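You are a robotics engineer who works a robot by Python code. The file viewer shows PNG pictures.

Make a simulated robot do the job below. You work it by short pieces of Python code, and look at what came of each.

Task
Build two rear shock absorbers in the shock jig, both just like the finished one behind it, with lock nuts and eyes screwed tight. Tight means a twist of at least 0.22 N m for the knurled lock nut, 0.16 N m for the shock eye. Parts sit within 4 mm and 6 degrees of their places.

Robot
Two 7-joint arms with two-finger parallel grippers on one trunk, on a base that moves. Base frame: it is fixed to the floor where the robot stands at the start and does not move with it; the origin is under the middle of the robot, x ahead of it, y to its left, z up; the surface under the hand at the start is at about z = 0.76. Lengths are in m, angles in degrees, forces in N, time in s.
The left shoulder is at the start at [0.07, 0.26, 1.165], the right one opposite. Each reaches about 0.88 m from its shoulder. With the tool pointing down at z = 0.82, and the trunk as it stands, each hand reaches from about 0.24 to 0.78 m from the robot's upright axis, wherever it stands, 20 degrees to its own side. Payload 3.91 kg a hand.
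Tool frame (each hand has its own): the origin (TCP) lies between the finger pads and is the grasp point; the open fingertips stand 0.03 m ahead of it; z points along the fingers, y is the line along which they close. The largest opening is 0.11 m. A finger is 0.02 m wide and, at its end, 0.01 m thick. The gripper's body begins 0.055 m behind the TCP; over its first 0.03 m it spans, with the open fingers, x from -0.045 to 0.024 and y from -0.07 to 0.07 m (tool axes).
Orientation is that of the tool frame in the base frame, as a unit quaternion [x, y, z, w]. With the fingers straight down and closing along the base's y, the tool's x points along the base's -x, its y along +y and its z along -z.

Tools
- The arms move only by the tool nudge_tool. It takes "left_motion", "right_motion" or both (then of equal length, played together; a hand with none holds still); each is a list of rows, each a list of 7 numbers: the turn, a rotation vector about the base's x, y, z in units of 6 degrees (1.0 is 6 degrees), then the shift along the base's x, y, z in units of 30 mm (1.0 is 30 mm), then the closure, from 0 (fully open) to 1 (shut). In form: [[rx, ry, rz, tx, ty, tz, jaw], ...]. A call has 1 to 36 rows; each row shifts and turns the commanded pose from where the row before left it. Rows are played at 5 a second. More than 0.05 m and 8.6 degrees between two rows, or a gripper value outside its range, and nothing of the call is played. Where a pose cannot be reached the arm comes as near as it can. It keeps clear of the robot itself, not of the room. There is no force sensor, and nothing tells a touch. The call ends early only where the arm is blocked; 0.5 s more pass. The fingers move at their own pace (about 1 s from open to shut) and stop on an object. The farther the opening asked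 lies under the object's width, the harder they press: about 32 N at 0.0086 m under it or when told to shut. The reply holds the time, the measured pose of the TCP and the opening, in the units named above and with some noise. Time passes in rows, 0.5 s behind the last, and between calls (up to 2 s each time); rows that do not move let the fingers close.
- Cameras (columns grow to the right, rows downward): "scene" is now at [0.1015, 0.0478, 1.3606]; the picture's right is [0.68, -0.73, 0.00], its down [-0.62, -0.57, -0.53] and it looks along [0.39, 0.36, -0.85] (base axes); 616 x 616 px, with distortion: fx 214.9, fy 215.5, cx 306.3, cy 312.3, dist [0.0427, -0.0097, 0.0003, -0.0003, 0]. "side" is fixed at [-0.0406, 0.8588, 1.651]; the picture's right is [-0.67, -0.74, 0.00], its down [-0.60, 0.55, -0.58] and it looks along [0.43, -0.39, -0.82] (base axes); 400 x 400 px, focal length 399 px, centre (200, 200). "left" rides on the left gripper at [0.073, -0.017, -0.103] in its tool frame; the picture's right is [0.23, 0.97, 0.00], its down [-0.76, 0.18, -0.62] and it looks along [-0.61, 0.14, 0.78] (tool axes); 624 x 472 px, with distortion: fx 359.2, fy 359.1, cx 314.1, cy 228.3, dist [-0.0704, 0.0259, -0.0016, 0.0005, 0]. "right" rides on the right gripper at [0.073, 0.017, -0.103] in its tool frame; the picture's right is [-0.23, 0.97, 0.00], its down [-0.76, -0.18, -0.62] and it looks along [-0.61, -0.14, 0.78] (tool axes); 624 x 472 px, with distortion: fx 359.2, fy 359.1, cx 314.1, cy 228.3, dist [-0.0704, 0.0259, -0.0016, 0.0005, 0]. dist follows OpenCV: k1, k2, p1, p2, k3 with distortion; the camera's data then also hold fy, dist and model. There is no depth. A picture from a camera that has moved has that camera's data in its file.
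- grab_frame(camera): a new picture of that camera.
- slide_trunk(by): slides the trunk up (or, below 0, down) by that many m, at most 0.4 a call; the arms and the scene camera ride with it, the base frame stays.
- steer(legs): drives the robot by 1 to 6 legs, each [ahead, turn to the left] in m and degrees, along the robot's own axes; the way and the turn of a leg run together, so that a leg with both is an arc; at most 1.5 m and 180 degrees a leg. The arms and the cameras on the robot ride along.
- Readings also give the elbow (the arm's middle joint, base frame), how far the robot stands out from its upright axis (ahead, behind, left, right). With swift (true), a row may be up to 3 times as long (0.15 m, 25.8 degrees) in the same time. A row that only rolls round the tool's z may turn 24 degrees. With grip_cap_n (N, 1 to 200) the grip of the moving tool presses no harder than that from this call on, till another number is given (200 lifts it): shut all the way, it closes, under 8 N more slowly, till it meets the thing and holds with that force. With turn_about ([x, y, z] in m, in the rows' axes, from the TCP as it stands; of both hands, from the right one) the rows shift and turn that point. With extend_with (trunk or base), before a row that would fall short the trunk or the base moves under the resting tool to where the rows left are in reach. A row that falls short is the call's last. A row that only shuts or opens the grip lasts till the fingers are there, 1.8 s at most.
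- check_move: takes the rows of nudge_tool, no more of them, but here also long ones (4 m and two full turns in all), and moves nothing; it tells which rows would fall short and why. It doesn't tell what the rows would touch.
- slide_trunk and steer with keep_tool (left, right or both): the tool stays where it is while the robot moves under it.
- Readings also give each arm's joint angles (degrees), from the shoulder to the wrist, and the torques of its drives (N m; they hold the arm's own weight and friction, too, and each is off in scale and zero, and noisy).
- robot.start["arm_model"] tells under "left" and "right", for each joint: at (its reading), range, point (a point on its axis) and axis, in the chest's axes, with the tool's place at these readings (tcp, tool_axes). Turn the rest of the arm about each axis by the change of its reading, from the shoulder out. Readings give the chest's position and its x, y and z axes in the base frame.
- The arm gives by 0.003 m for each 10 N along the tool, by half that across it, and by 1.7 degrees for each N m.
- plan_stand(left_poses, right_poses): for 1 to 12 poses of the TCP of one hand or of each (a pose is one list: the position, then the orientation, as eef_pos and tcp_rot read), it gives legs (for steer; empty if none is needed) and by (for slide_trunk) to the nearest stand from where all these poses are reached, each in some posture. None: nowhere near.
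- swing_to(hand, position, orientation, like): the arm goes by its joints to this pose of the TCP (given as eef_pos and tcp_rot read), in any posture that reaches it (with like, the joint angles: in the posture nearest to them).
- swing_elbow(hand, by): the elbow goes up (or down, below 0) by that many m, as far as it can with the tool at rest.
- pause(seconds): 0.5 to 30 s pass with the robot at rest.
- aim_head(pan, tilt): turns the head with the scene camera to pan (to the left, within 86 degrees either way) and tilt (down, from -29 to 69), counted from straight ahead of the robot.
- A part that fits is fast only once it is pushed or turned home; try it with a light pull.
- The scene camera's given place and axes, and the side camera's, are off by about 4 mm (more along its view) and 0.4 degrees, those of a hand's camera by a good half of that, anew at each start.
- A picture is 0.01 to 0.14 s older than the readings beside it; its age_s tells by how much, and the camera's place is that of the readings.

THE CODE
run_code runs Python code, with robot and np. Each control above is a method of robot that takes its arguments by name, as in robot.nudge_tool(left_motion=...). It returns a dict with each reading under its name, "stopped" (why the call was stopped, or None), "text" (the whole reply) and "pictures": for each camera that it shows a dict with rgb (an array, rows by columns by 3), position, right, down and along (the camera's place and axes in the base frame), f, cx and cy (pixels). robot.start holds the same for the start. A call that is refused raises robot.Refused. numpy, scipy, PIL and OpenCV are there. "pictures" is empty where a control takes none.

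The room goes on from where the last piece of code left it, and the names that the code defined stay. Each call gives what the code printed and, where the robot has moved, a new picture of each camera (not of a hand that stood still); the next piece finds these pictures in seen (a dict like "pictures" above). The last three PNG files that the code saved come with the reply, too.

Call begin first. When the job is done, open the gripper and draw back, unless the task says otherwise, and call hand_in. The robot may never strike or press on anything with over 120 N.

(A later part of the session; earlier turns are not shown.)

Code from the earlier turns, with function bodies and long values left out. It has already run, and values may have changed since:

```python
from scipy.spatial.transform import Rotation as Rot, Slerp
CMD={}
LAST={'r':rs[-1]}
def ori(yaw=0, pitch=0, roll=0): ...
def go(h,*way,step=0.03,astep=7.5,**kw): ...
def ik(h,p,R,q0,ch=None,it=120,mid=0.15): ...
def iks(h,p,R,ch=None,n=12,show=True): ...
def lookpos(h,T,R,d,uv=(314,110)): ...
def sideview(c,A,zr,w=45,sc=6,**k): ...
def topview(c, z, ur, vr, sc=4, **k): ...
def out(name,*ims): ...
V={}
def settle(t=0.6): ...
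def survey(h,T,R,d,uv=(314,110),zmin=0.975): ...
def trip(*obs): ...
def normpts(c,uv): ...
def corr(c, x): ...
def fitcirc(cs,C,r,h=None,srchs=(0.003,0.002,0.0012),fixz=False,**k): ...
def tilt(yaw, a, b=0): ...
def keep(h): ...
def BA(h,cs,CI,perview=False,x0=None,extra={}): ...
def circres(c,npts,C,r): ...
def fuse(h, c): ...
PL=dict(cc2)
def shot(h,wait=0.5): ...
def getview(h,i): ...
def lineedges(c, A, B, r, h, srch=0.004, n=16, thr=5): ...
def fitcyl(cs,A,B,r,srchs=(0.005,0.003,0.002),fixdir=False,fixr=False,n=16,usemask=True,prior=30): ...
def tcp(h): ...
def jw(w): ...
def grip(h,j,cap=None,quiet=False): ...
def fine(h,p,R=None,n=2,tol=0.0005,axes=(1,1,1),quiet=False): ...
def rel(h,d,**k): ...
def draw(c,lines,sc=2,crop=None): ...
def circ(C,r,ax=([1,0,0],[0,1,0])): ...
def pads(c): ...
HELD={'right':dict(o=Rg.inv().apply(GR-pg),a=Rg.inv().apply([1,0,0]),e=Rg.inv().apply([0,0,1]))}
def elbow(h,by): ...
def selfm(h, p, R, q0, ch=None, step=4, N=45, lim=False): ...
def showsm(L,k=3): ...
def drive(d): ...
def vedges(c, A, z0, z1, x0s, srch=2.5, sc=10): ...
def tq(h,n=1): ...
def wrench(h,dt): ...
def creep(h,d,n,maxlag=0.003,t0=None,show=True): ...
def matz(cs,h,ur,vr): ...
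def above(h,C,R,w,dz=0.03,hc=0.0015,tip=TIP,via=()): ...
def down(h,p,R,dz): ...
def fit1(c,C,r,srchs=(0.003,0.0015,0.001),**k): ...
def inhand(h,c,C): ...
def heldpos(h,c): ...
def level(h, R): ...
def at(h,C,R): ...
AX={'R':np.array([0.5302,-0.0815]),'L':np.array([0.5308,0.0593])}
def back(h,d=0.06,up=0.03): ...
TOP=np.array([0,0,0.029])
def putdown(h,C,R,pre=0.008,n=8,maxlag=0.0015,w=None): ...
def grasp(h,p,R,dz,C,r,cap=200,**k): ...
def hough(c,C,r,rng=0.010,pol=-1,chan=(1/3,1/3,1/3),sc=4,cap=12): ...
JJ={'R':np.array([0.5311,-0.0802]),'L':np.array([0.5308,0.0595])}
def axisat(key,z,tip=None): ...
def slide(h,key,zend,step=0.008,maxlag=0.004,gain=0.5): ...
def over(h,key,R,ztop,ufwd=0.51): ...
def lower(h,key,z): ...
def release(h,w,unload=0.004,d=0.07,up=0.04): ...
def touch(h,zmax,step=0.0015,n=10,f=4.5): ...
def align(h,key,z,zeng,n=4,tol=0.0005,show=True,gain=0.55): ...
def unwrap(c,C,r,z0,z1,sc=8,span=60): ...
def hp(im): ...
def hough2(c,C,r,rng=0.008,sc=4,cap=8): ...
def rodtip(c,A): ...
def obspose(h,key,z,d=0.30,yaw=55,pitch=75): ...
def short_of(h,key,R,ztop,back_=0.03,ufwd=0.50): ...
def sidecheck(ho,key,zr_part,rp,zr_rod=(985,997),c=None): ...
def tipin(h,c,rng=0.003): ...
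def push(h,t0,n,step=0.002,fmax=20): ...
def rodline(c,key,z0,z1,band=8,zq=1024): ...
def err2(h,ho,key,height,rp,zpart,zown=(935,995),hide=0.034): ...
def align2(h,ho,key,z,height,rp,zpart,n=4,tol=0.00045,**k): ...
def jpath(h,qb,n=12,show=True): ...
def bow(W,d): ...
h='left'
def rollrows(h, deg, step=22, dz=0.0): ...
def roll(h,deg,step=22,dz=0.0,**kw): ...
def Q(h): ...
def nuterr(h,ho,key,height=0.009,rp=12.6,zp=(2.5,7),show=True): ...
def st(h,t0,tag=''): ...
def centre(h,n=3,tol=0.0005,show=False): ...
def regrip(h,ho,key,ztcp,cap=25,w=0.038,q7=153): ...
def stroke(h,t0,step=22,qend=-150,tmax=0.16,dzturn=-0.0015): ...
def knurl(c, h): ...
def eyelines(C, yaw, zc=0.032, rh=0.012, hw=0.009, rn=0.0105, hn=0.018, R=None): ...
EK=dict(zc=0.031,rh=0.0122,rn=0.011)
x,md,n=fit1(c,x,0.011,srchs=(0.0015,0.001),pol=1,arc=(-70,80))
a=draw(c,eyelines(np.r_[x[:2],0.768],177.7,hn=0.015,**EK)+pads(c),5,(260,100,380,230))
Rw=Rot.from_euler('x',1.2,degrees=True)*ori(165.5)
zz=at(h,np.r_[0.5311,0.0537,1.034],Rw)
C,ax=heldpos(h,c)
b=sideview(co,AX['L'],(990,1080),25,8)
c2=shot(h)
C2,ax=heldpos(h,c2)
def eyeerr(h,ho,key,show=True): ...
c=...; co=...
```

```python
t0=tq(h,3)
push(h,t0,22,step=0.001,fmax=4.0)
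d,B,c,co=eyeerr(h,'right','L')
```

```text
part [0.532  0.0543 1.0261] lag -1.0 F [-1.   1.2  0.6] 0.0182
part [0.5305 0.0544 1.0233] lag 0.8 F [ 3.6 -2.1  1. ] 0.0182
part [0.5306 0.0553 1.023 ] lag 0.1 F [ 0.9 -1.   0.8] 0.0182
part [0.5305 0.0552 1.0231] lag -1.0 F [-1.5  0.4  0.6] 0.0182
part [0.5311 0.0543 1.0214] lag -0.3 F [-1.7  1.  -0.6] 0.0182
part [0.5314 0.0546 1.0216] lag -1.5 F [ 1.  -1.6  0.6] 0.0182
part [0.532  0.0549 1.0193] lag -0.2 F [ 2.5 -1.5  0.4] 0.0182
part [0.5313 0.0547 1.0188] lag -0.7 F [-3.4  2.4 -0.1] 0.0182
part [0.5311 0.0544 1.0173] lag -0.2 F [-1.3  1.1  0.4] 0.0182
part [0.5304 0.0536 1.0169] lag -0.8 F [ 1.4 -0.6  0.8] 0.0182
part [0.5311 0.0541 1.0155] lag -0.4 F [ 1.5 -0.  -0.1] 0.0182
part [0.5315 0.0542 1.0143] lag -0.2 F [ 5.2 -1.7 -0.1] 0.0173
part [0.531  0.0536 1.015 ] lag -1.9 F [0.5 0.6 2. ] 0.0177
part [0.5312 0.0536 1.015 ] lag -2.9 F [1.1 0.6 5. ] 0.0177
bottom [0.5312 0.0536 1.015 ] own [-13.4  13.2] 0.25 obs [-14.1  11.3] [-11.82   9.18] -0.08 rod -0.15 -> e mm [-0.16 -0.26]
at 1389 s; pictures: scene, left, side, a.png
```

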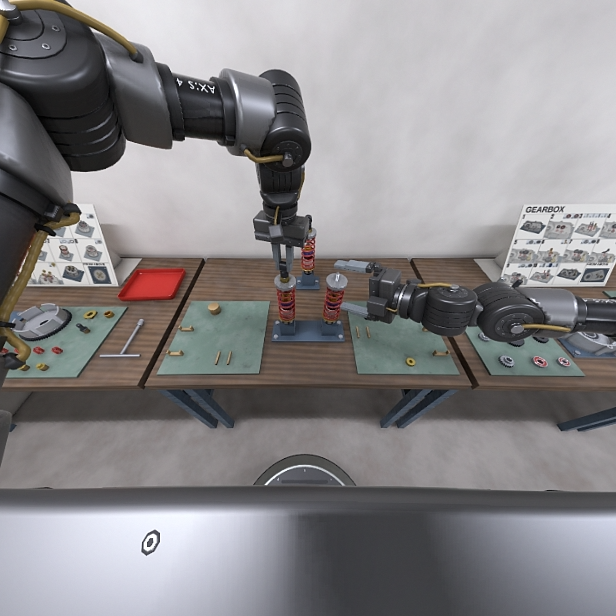

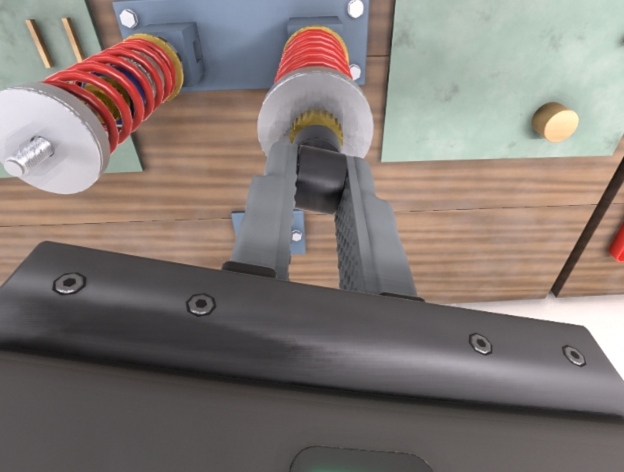

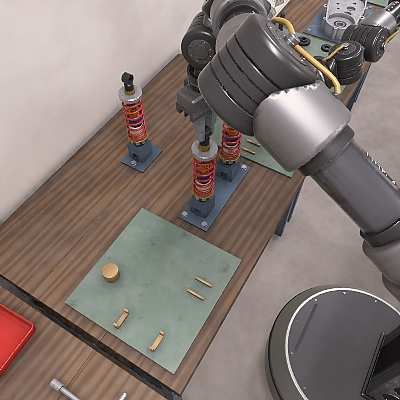

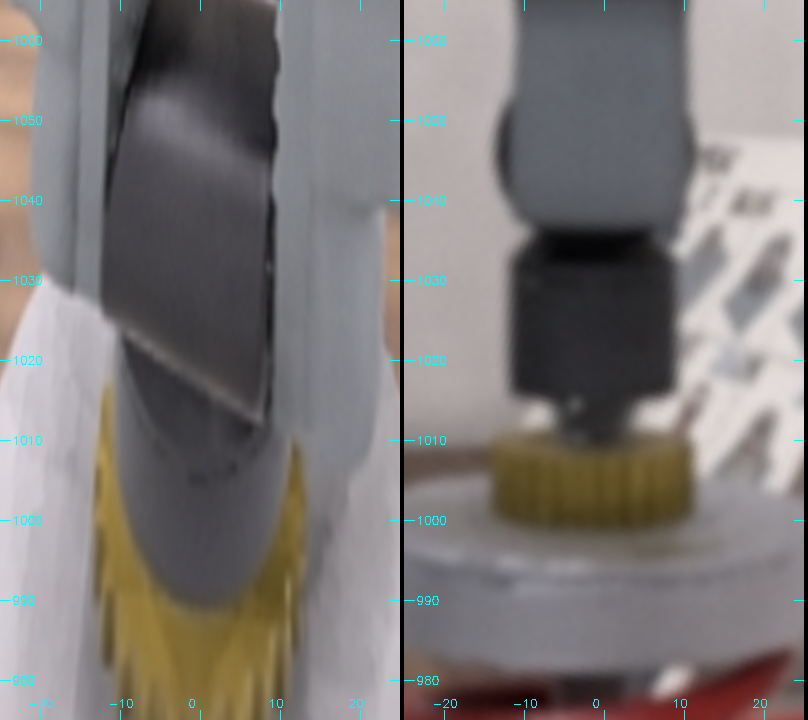

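```python
def yawof(h):
    y=CMD[h][1].apply([0,1,0]); return (np.degrees(np.arctan2(y[1],y[0]))-90)%360
print(yawof(h),Q(h)); TURN={'L':0.0}; PP=[]
for i in range(6):
    roll(h,-45,step=15,dz=-0.0002); TURN['L']+=45; T7,F,p,er=st(h,t0,i); PP.append(p)
    if abs(T7)>0.25: break
print(yawof(h),np.mean(PP,0))
c=shot(h); co=shot('right',0)
out('a.png',sideview(c,AX['L'],(975,1065),25,8),sideview(co,AX['L'],(975,1065),35,8))
```

```text
345.94859394107885 [ 119.9   -1.2 -118.4   75.5  -71.7   36.1  150.2]
0 p [0.531  0.0519 1.0668] lag [-0.9 -1.4 -2.1] er [-0.42 -0.04  0.77] q7 110.3 T7 -0.120 F [-2.8 -0.1  4.9] w 0.0177
1 p [0.5313 0.053  1.0671] lag [-1.2 -2.4 -2.6] er [-0.21  0.08  0.55] q7 68.0 T7 0.110 F [-5.3  0.8  4.9] w 0.0177
2 p [0.5313 0.0516 1.0671] lag [-1.2 -1.1 -2.8] er [-0.33  0.21  0.71] q7 23.5 T7 -0.120 F [-5.5  0.1  6.8] w 0.0177
3 p [0.5317 0.0523 1.0669] lag [-1.6 -1.8 -2.9] er [-0.23  0.19  0.55] q7 -21.3 T7 0.040 F [ 1.1 -1.8  7.6] w 0.0177
4 p [0.5301 0.0527 1.0662] lag [-0.  -2.1 -2.3] er [-0.07  0.27  0.38] q7 -65.6 T7 -0.140 F [-4.1  0.7  3.7] w 0.0177
5 p [0.5305 0.0529 1.0656] lag [-0.5 -2.4 -1.9] er [0.13 0.22 0.33] q7 -110.8 T7 -0.120 F [-0.3 -1.3  7. ] w 0.0177
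75.96565176228447 [0.531  0.0524 1.0666]
at 1395 s; pictures: scene, left, side, a.png
```

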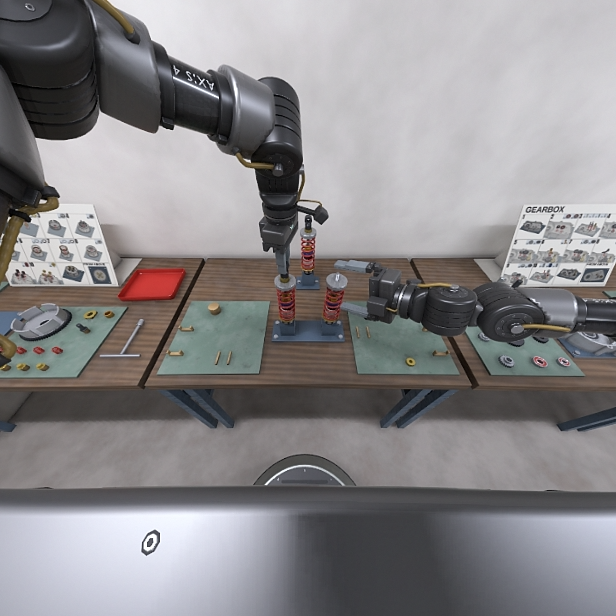

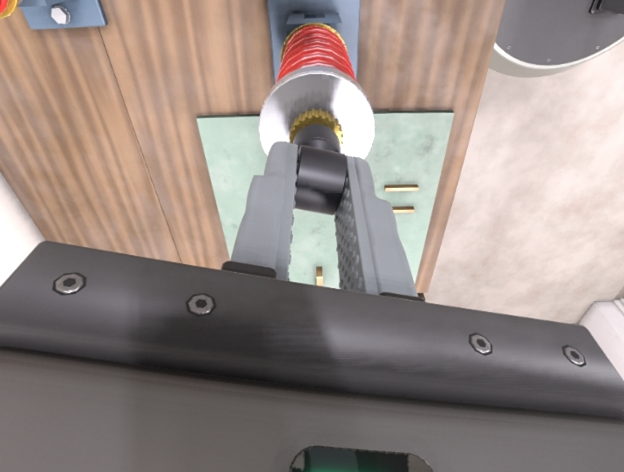

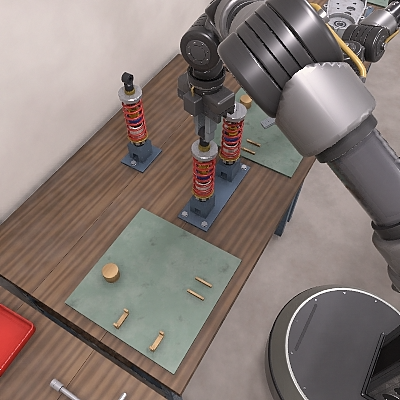

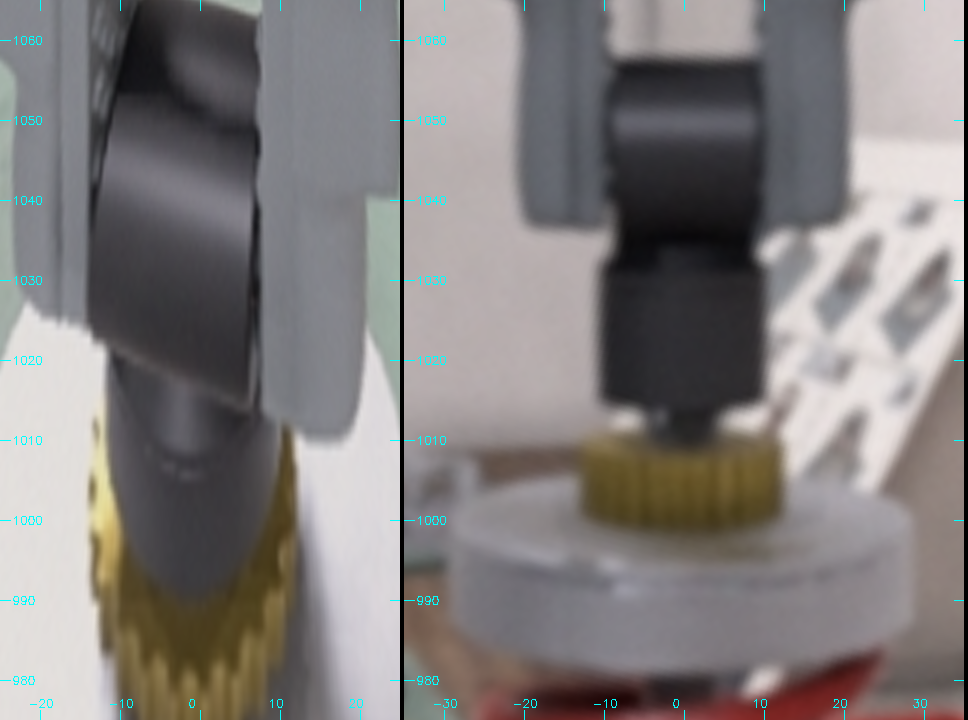

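```python
def eyegrip(h,P,cap=25,back=180):
    grip(h,jw(0.046),quiet=True); roll(h,back+4); roll(h,-4)
    for i in range(2):
        settle(0.5); e=np.array(P)-tcp(h)[0]
        if np.abs(e).max()<0.0007: break
        rel(h,np.clip(0.7*e,-0.002,0.002),quiet=True)
    t0=tq(h,3); grip(h,1.0,cap=cap,quiet=True); st(h,t0,'gripped'); return t0
def eyestroke(h,key,t0,total=180,step=15,tmax=0.17):
    L=[]
    for i in range(int(round(total/step))):
        roll(h,-step,step=8,dz=-0.0015*step/360); TURN[key]+=step; L.append(round(float(LAST['r'][h+'_joint torques'][6]-t0[6]),2))
        if -L[-1]>tmax+0.1 or (len(L)>2 and -np.mean(L[-3:])>tmax): print(L); st(h,t0,'torque! turned %d yaw %.0f'%(TURN[key],yawof(h))); return True
    print(L); st(h,t0,'end %d'%TURN[key]); return False
rel(h,[0,0,0.0012],quiet=True); ims=[]
for k in range(3):
    t0=eyegrip(h,[0.531,0.0526,1.0672-TURN['L']/360*0.0015])
    hit=eyestroke(h,'L',t0,step=22.5)
    ims.append(sideview(shot('right',0),AX['L'],(985,1065),25,7))
    if hit: break
out('a.png',*ims)
```

```text
gripped p [0.5307 0.0529 1.0655] lag [-1.5 -1.8 -0.1] er [-0.36  0.14  0.51] q7 61.6 T7 0.047 F [-3.   1.4  0. ] w 0.0179
[-0.06, -0.05, 0.02, -0.14, -0.11, -0.03, 0.03, -0.01]
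end 450 p [0.5301 0.052  1.0649] lag [-1.  -0.9 -0.2] er [-0.    0.35  0.4 ] q7 -109.5 T7 -0.013 F [-4.5  2.  -8.2] w 0.0179
gripped p [0.531  0.053  1.0655] lag [-1.8 -1.9 -0.8] er [-0.24  0.19  0.31] q7 61.3 T7 -0.013 F [ 3.6 -2.4  0.9] w 0.0181
[-0.09, -0.01, 0.07, 0.07, -0.05, 0.05, 0.09, -0.05]
end 630 p [0.531  0.0533 1.0651] lag [-1.8 -2.2 -1.2] er [0.08 0.26 0.6 ] q7 -110.4 T7 -0.053 F [-3.4  0.1 -7.6] w 0.0178
gripped p [0.5309 0.0529 1.0643] lag [-1.2 -2.1 -1.6] er [-0.22  0.12  0.43] q7 61.2 T7 -0.047 F [ 1.  -0.1 -2.8] w 0.0178
[0.04, -0.07, -0.06, 0.01, -0.01, -0.05, -0.05, 0.03]
end 810 p [0.5304 0.0534 1.0635] lag [-0.7 -2.5 -1.4] er [-0.06  0.38  0.32] q7 -110.1 T7 0.033 F [-6.2  0.2 -7.6] w 0.0178
at 1446 s; pictures: scene, side, a.png
```

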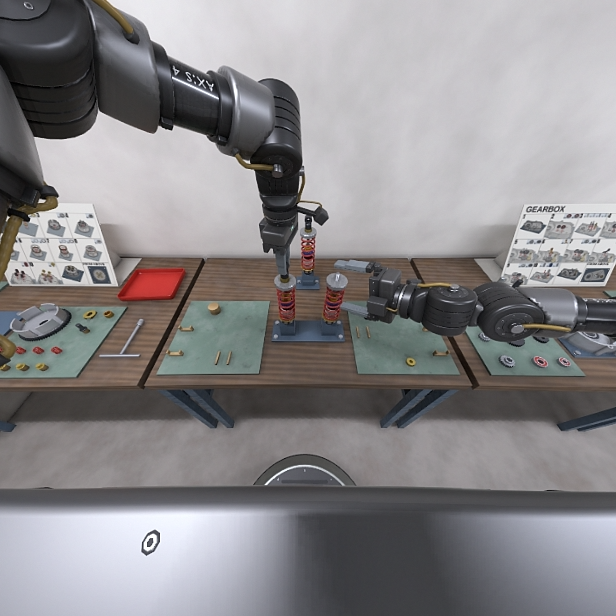

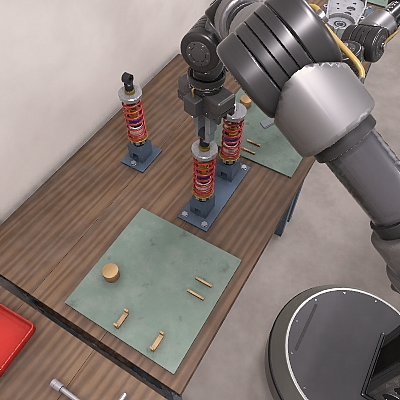

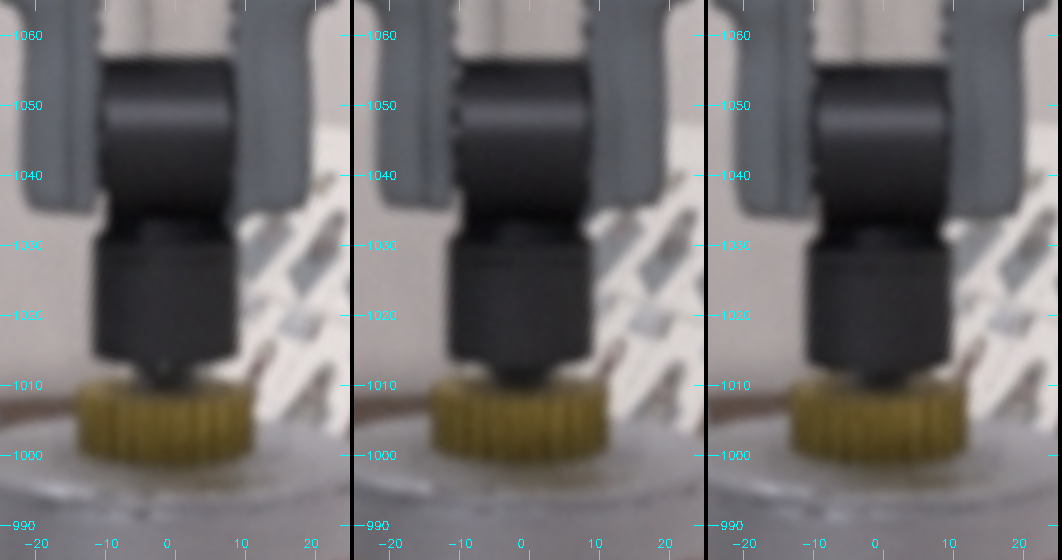

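```python
ims=[]
for k in range(3):
    t0=eyegrip(h,[0.531,0.0528,1.0675-TURN['L']/360*0.0014])
    hit=eyestroke(h,'L',t0,step=22.5 if k<1 else 15,tmax=0.15)
    ims.append(sideview(shot('right',0),AX['L'],(985,1065),25,7))
    if hit: break
out('a.png',*ims)
```

```text
gripped p [0.531  0.0542 1.063 ] lag [ 0.2 -2.6 -1.7] er [-0.18  0.02  0.33] q7 61.6 T7 0.047 F [ 3.  -0.9 -1.5] w 0.018
[-0.0, -0.01, -0.02, -0.11, -0.14, -0.13, -0.14, -0.12]
end 990 p [0.533  0.0541 1.0634] lag [-1.9 -2.5 -2.9] er [ 0.23 -0.13  0.49] q7 -110.5 T7 -0.123 F [-8.6  1.7 -7.9] w 0.018
gripped p [0.531  0.0529 1.064 ] lag [ 0.1 -1.3 -3.5] er [-0.27  0.03  0.39] q7 61.2 T7 -0.030 F [-1.8  0.7 -0.5] w 0.0182
[-0.02, -0.1, -0.04, -0.01, -0.1, -0.13, -0.03, -0.11, 0.07, -0.05, -0.02, -0.03]
end 1170 p [0.5326 0.0534 1.0639] lag [-1.5 -1.8 -4.1] er [0.11 0.05 0.31] q7 -111.4 T7 -0.030 F [-7.6  1.4 -1.9] w 0.0182
gripped p [0.532  0.0527 1.0626] lag [-1.3 -0.9 -3.6] er [-0.15 -0.07  0.24] q7 61.2 T7 -0.083 F [-1.   0.6 -0.3] w 0.0178
[-0.09, 0.06, -0.02, -0.07, 0.02, -0.1, -0.09, -0.09, 0.11, -0.06, -0.1, -0.04]
end 1350 p [0.531  0.0542 1.0619] lag [-0.3 -2.5 -3.6] er [0.08 0.14 0.65] q7 -111.6 T7 -0.043 F [-7.9  1.8 -2. ] w 0.0178
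at 1501 s; pictures: scene, side, a.png
```

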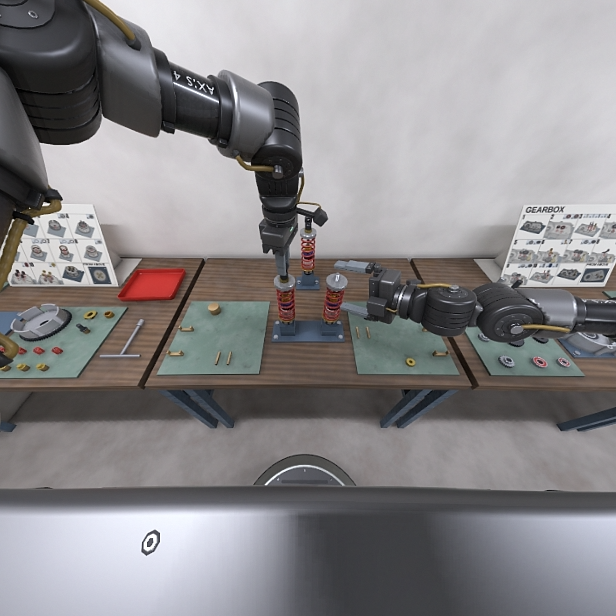

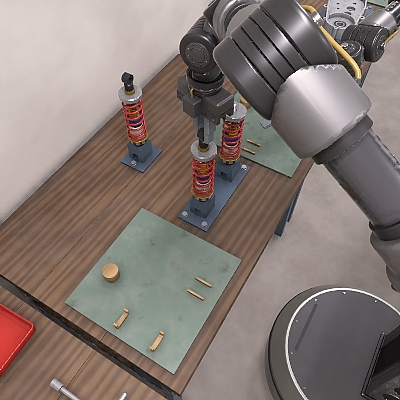

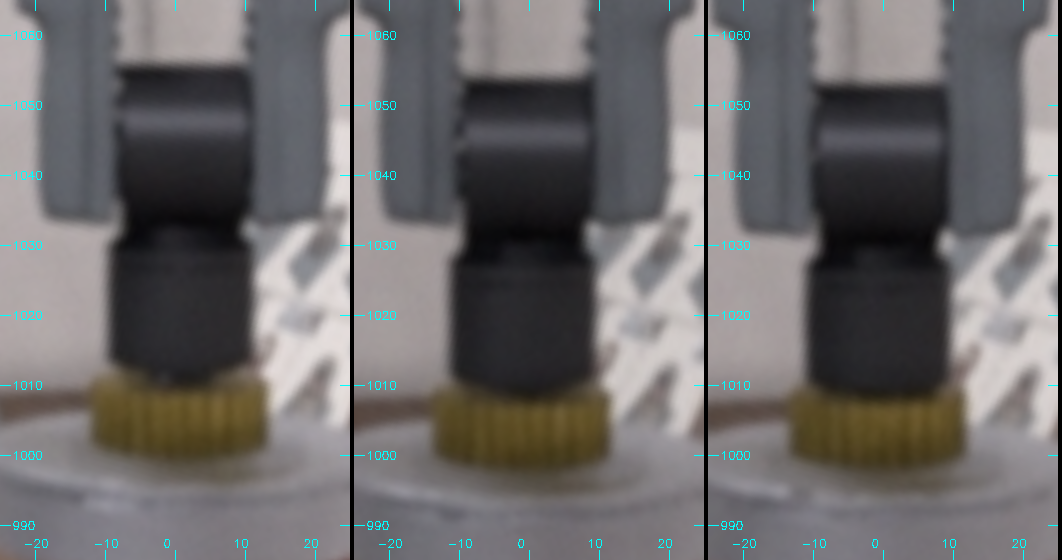

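```python
t0=eyegrip(h,[0.531,0.053,1.0625],cap=25)
hit=eyestroke(h,'L',t0,step=7.5,tmax=0.17)
out('a.png',sideview(shot('right',0),AX['L'],(985,1065),25,7))
```

```text
gripped p [0.5299 0.0531 1.0632] lag [-0.5 -1.4 -5. ] er [ 0.   -0.02  0.5 ] q7 61.4 T7 -0.013 F [ 2.9 -1.3  0.1] w 0.0179
[-0.11, -0.08, 0.05, -0.03, -0.05, 0.02, 0.01, -0.01, -0.05, -0.25, -0.32]
torque! turned 1432 yaw 173 p [0.5302 0.0534 1.0635] lag [-0.8 -1.7 -5.7] er [-0.01  0.22 -0.13] q7 -13.7 T7 -0.323 F [-4.2 -2.6  1.8] w 0.0179
at 1515 s; pictures: scene, left, side, a.png
```

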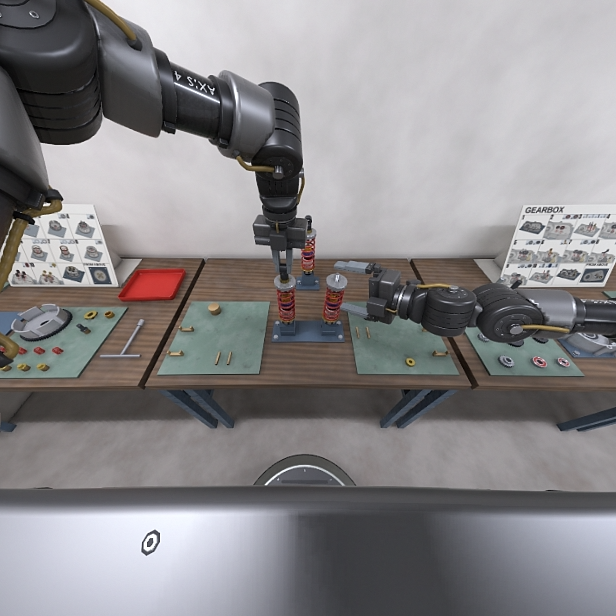

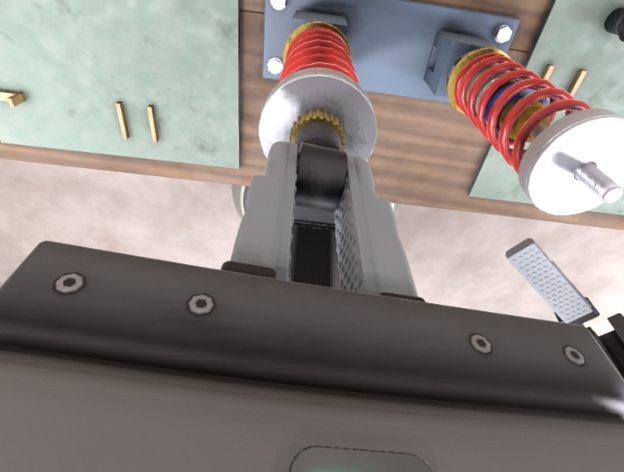

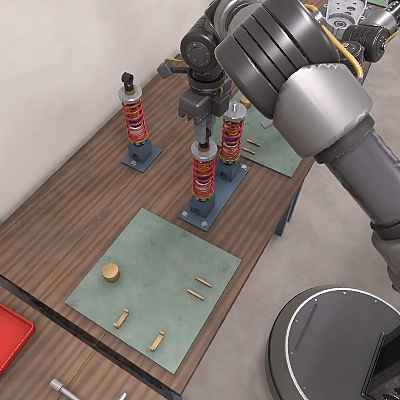

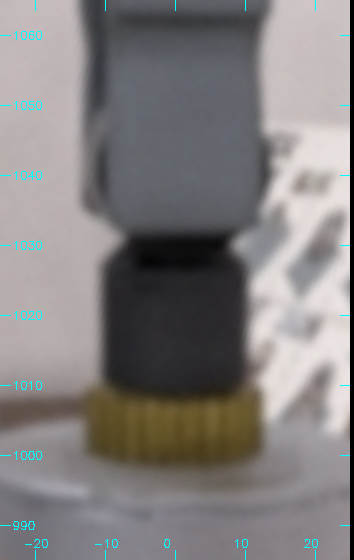

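```python
print('rest',[round(float(tq(h,1)[6]-t0[6]),2)])
for i in range(2):
    roll(h,-2.5); TURN['L']+=2.5; TT=[float(LAST['r'][h+'_joint torques'][6]-t0[6])]
    for k in range(3): settle(0.5); TT.append(float(LAST['r'][h+'_joint torques'][6]-t0[6]))
    print(i,np.round(TT,2),'q7',Q(h)[6],LAST['r'][h+'_grip_width'],yawof(h))
    if -np.mean(TT[:2])>0.42: break
c=shot(h,0); a=draw(c,[],5,(260,90,380,230))
grip(h,jw(0.046)); Z=[]
for i in range(4):
    roll(h,-1.5); Z.append(float(LAST['r'][h+'_joint torques'][6]-t0[6]))
print('free',np.round(Z,2),np.mean(Z))
CMD[h][0]=tcp(h)[0].copy(); rel(h,[0,0,0.04],step=0.01,quiet=True); c=shot(h)
out('a.png',a,topview(c,1.041,(500,560),(25,85),10),sideview(shot('right',0),AX['L'],(975,1065),35,7))
```

```text
rest [-0.32]
0 [-0.44 -0.4  -0.42 -0.46] q7 -16.0 0.0179 170.94980885343227
left width 0.0457
free [-0.02 -0.02 -0.07 -0.08] -0.05083333333333334
at 1522 s; pictures: scene, left, side, a.png
```

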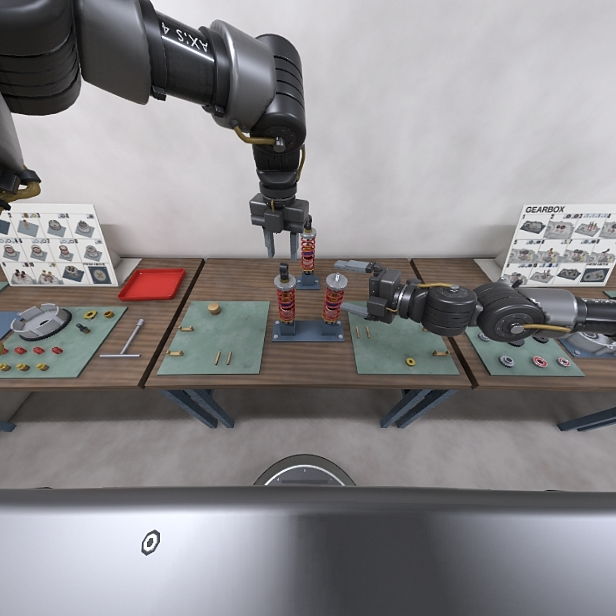

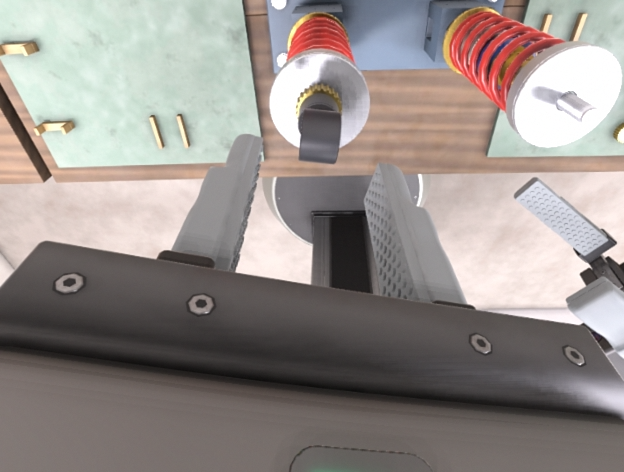

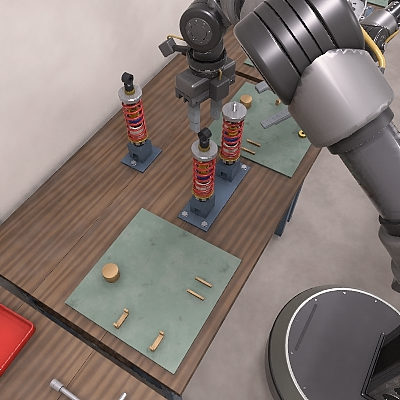

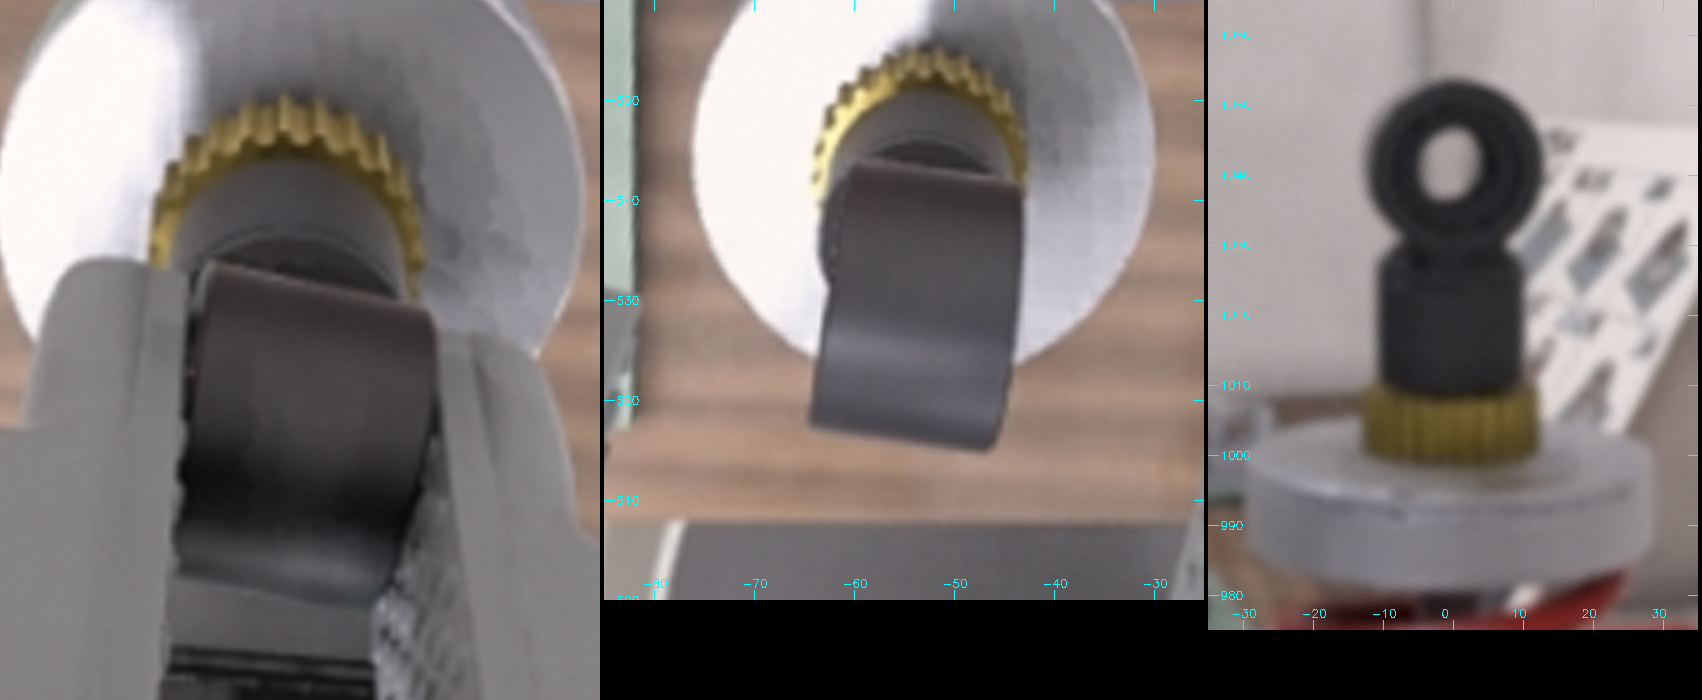

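```python
go(h,([0.53,0.06,1.12],ori(165.5)),([0.54,0.25,1.09],),step=0.025)
Ro=ori(-55,75,-90); pr=lookpos('left',np.array([0.776,-0.005,0.975]),Ro,0.27); print(pr)
S_=iks('left',pr+[-0.06,0.10,0.02],Ro)
qb,e,mg=ik('left',pr+[-0.06,0.10,0.02],Ro,np.array([80,40,-90,90,-10,-20,-10.])); print(qb,e,mg)
W=jpath('left',qb)
```

```text
left p [0.5396 0.2506 1.0913] err mm [-0.4  0.6  1.3] rot err [ 0.2 -0.1 -0.6] w 0.0457 q [128.1, 21.3, -130.5, 87.7, -67.3, 35.9, -43.9]
[0.7074 0.1253 1.0097]
   [ 65.  50. -64.  88. -26.  13. -21.] margin 56 elbow [0.28 0.53 1.09]
   [ 79.  52. -90.  89.  -9.  15. -11.] margin 55 elbow [0.29 0.54 1.14]
   [ 50.  39. -29.  85. -53.   5. -36.] margin 31 elbow [0.28 0.49 1.02]
[ 67.7129  50.4201 -69.2753  88.5103 -22.4461  13.8031 -18.9328] 3.1723129013894276e-16 55.48974766210986
   [0.5455 0.222  1.0651] tips [0.5455 0.2183 1.0353]
   [0.5546 0.173  1.0313] tips [0.5549 0.1619 1.0035]
   [0.567  0.1403 1.0167] tips [0.5686 0.1228 0.9924]
   [0.5861 0.1308 1.0153] tips [0.5907 0.1085 0.9958]
   [0.6111 0.1484 1.0206] tips [0.62   0.1236 1.0061]
   [0.6371 0.1934 1.0273] tips [0.6512 0.1687 1.0176]
at 1524 s; pictures: scene, left, side
```

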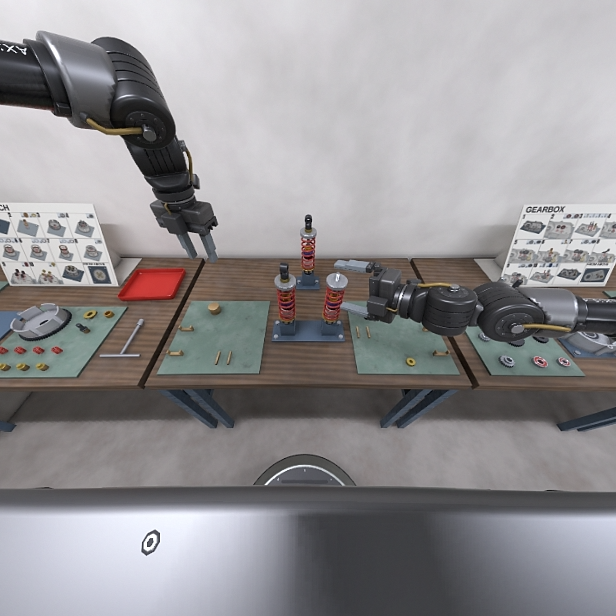

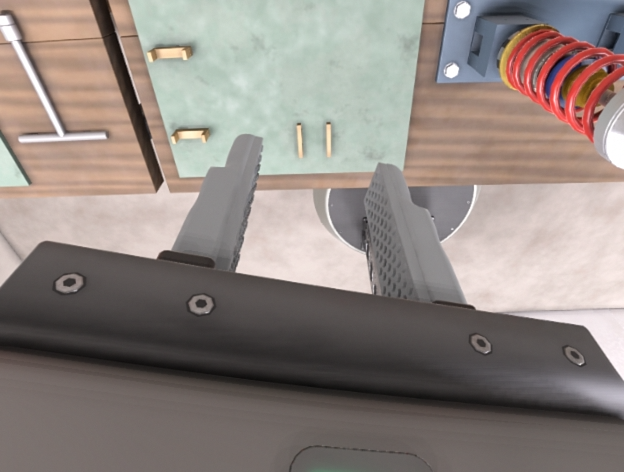

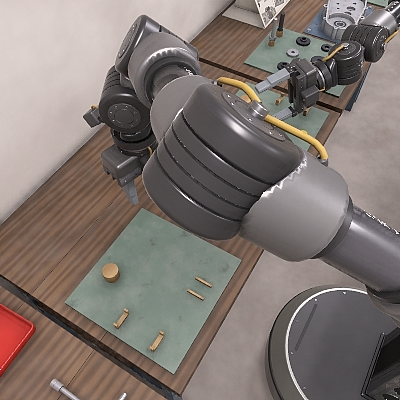

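```python
go(h,*bow(W,[0,0.12,0.03]),quiet=True); go(h,(pr,Ro,0.0),step=0.02,quiet=True); cr=shot(h)
go(h,(pr+[-0.03,0.08,0.0],),step=0.025,quiet=True)
Ro2=ori(-25,75,-90); pr2=lookpos('left',np.array([0.776,-0.005,0.975]),Ro2,0.24); print(pr2)
pl=lookpos('left',np.array([0.531,0.055,0.975]),Ro,0.27); print(pl)
go(h,(pl+[0.05,0.06,0],),(pl,),step=0.025); cl=shot(h)
out('a.png',sideview(cr,[0.776,-0.005],(790,1070),45,3.4),sideview(cl,[0.531,0.055],(790,1070),45,3.4),sideview(cr,[0.776,-0.005],(965,1065),35,8),sideview(cl,[0.531,0.055],(965,1065),35,8))
```

```text
[0.6723 0.0526 1.0047]
[0.4624 0.1853 1.0097]
left p [0.4617 0.184  1.0102] err mm [-0.8 -1.4  0.5] rot err [ 0.7 -0.1  0. ] w 0.1101 q [70.7, 66.2, -92.6, 129.1, -1.8, -11.1, -17.0]
at 1536 s; pictures: scene, left, side, a.png
```

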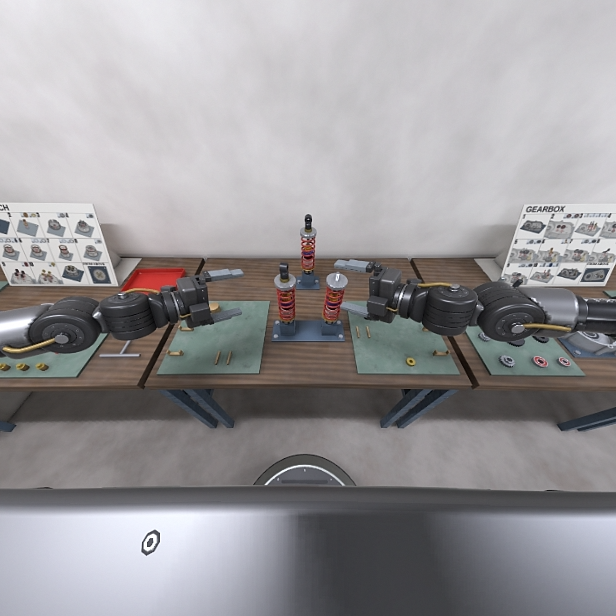

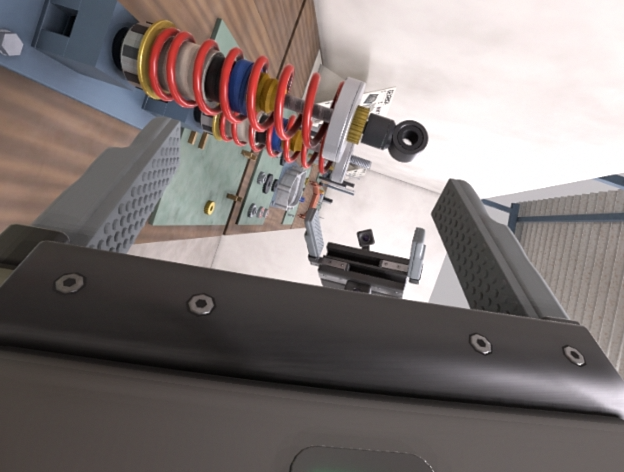

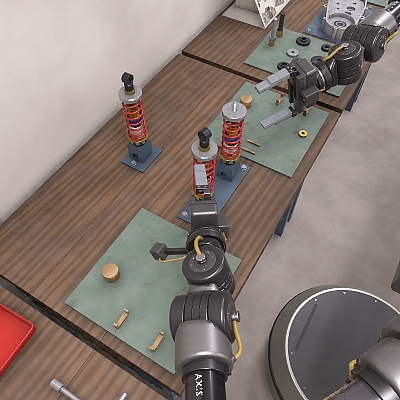

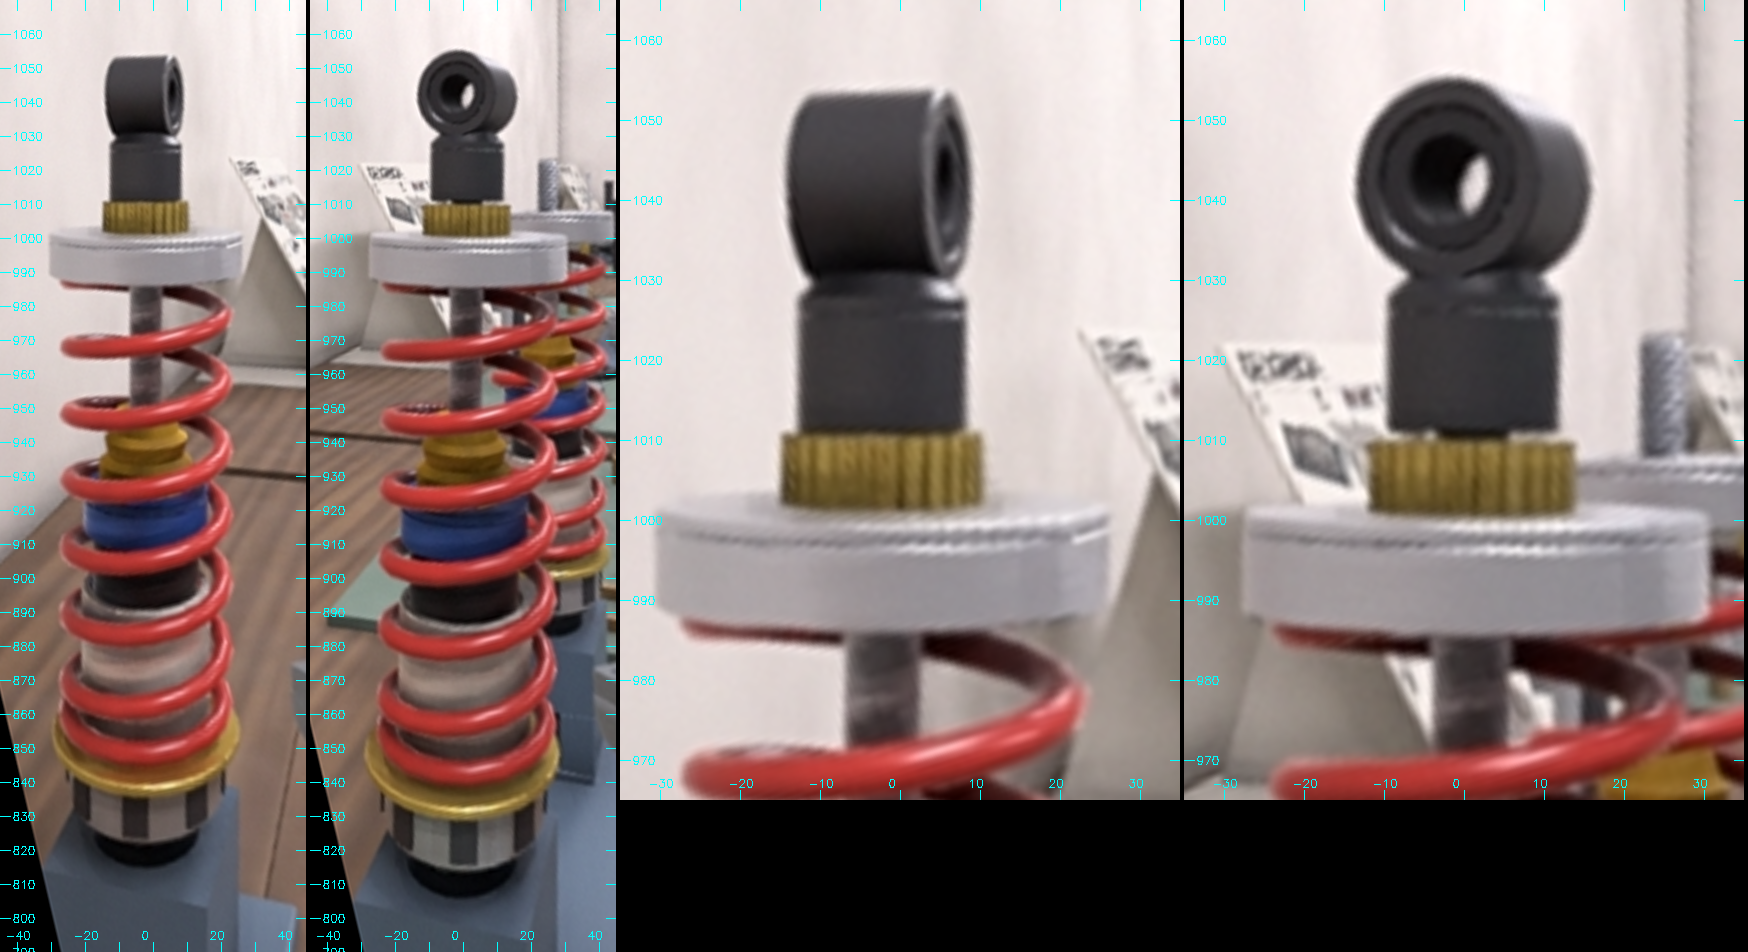

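```python
V['refside']=cr; V['Lside']=cl
rel('right',[0.0,-0.12,0.02],quiet=True,step=0.02)
qb,e,mg=ik('right',np.array([0.44,-0.328,1.0]),ori(194.5),np.array([114,36,-120,100,-65,15,-30.])); print(qb,e,mg)
W=jpath('right',qb)
po,Ro=obspose('left','R',1.005,0.31); print(po)
```

```text
[ 117.7517   44.4677 -119.5586  113.7514  -73.6277   14.0363  -38.6502] 2.446165295644787e-16 10.372265903489208
   [ 0.449  -0.2182  1.0439] tips [ 0.4638 -0.1942  1.0335]
   [ 0.4455 -0.2103  1.0115] tips [ 0.4566 -0.1873  0.9958]
   [ 0.4423 -0.2169  0.986 ] tips [ 0.4499 -0.1966  0.9653]
   [ 0.4406 -0.2372  0.9708] tips [ 0.4454 -0.2214  0.9458]
   [ 0.4408 -0.2689  0.9695] tips [ 0.4432 -0.2588  0.9413]
   [ 0.4416 -0.3079  0.9847] tips [ 0.4422 -0.3046  0.9549]
[0.4524 0.0883 1.0463]
at 1537 s; pictures: scene, right, side
```

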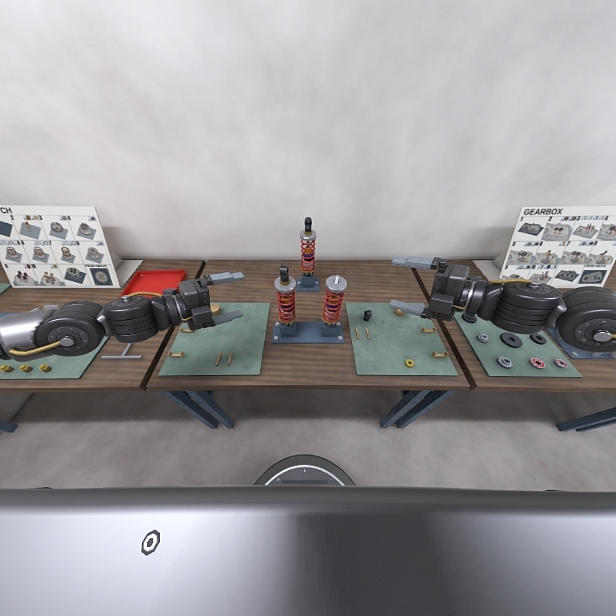

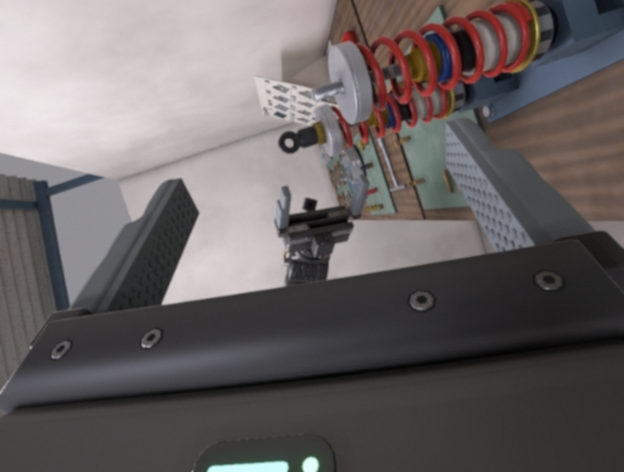

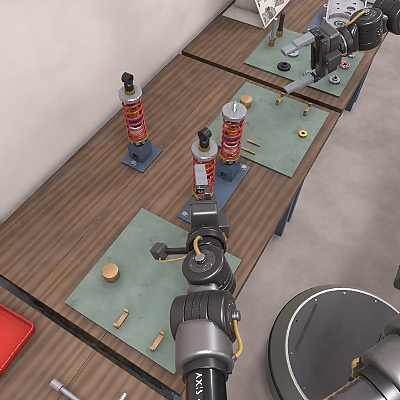

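```python
h='right'; ho='left'
grip(h,jw(0.04)); go(h,*bow(W,[0,-0.03,0.03]),quiet=True)
Rt=ori(194.5); Cc=PL['nutR']
p=above(h,Cc,Rt,0.040,dz=0.02,hc=0.0028,tip=TOP)
go(ho,(po+[-0.004,0.004,0],Ro,0.0),step=0.02)
c=shot(h); x,md,n=fit1(c,Cc,0.0052,srchs=(0.002,0.001),pol=1); print(x,md,n,Cc)
co=shot(ho,0)
out('a.png',draw(c,[circ(x,x[3]),circ(x,0.0125)]+pads(c),5,(240,80,400,230)),sideview(co,AX['R'],(965,1065),35,8))
```

```text
right width 0.0395
right fine: at [ 0.4074 -0.3278  0.8208] left mm [-0.6 -0.3 -1. ] [ 0.38 -0.03 -0.02] q [96.9, 44.4, -125.3, 113.2, -60.1, -7.1, -39.4]
left p [0.4498 0.0899 1.0463] err mm [ 1.4 -2.4 -0. ] rot err [ 0.8 -0.  -0. ] w 0.1101 q [75.7, 52.5, -90.6, 135.1, -7.5, -30.2, -8.6]
[ 0.4061 -0.3281  0.7775  0.005 ] 0.05 73 [ 0.4068 -0.3281  0.7775  0.0048]
at 1551 s; pictures: scene, right, left, side, a.png
```

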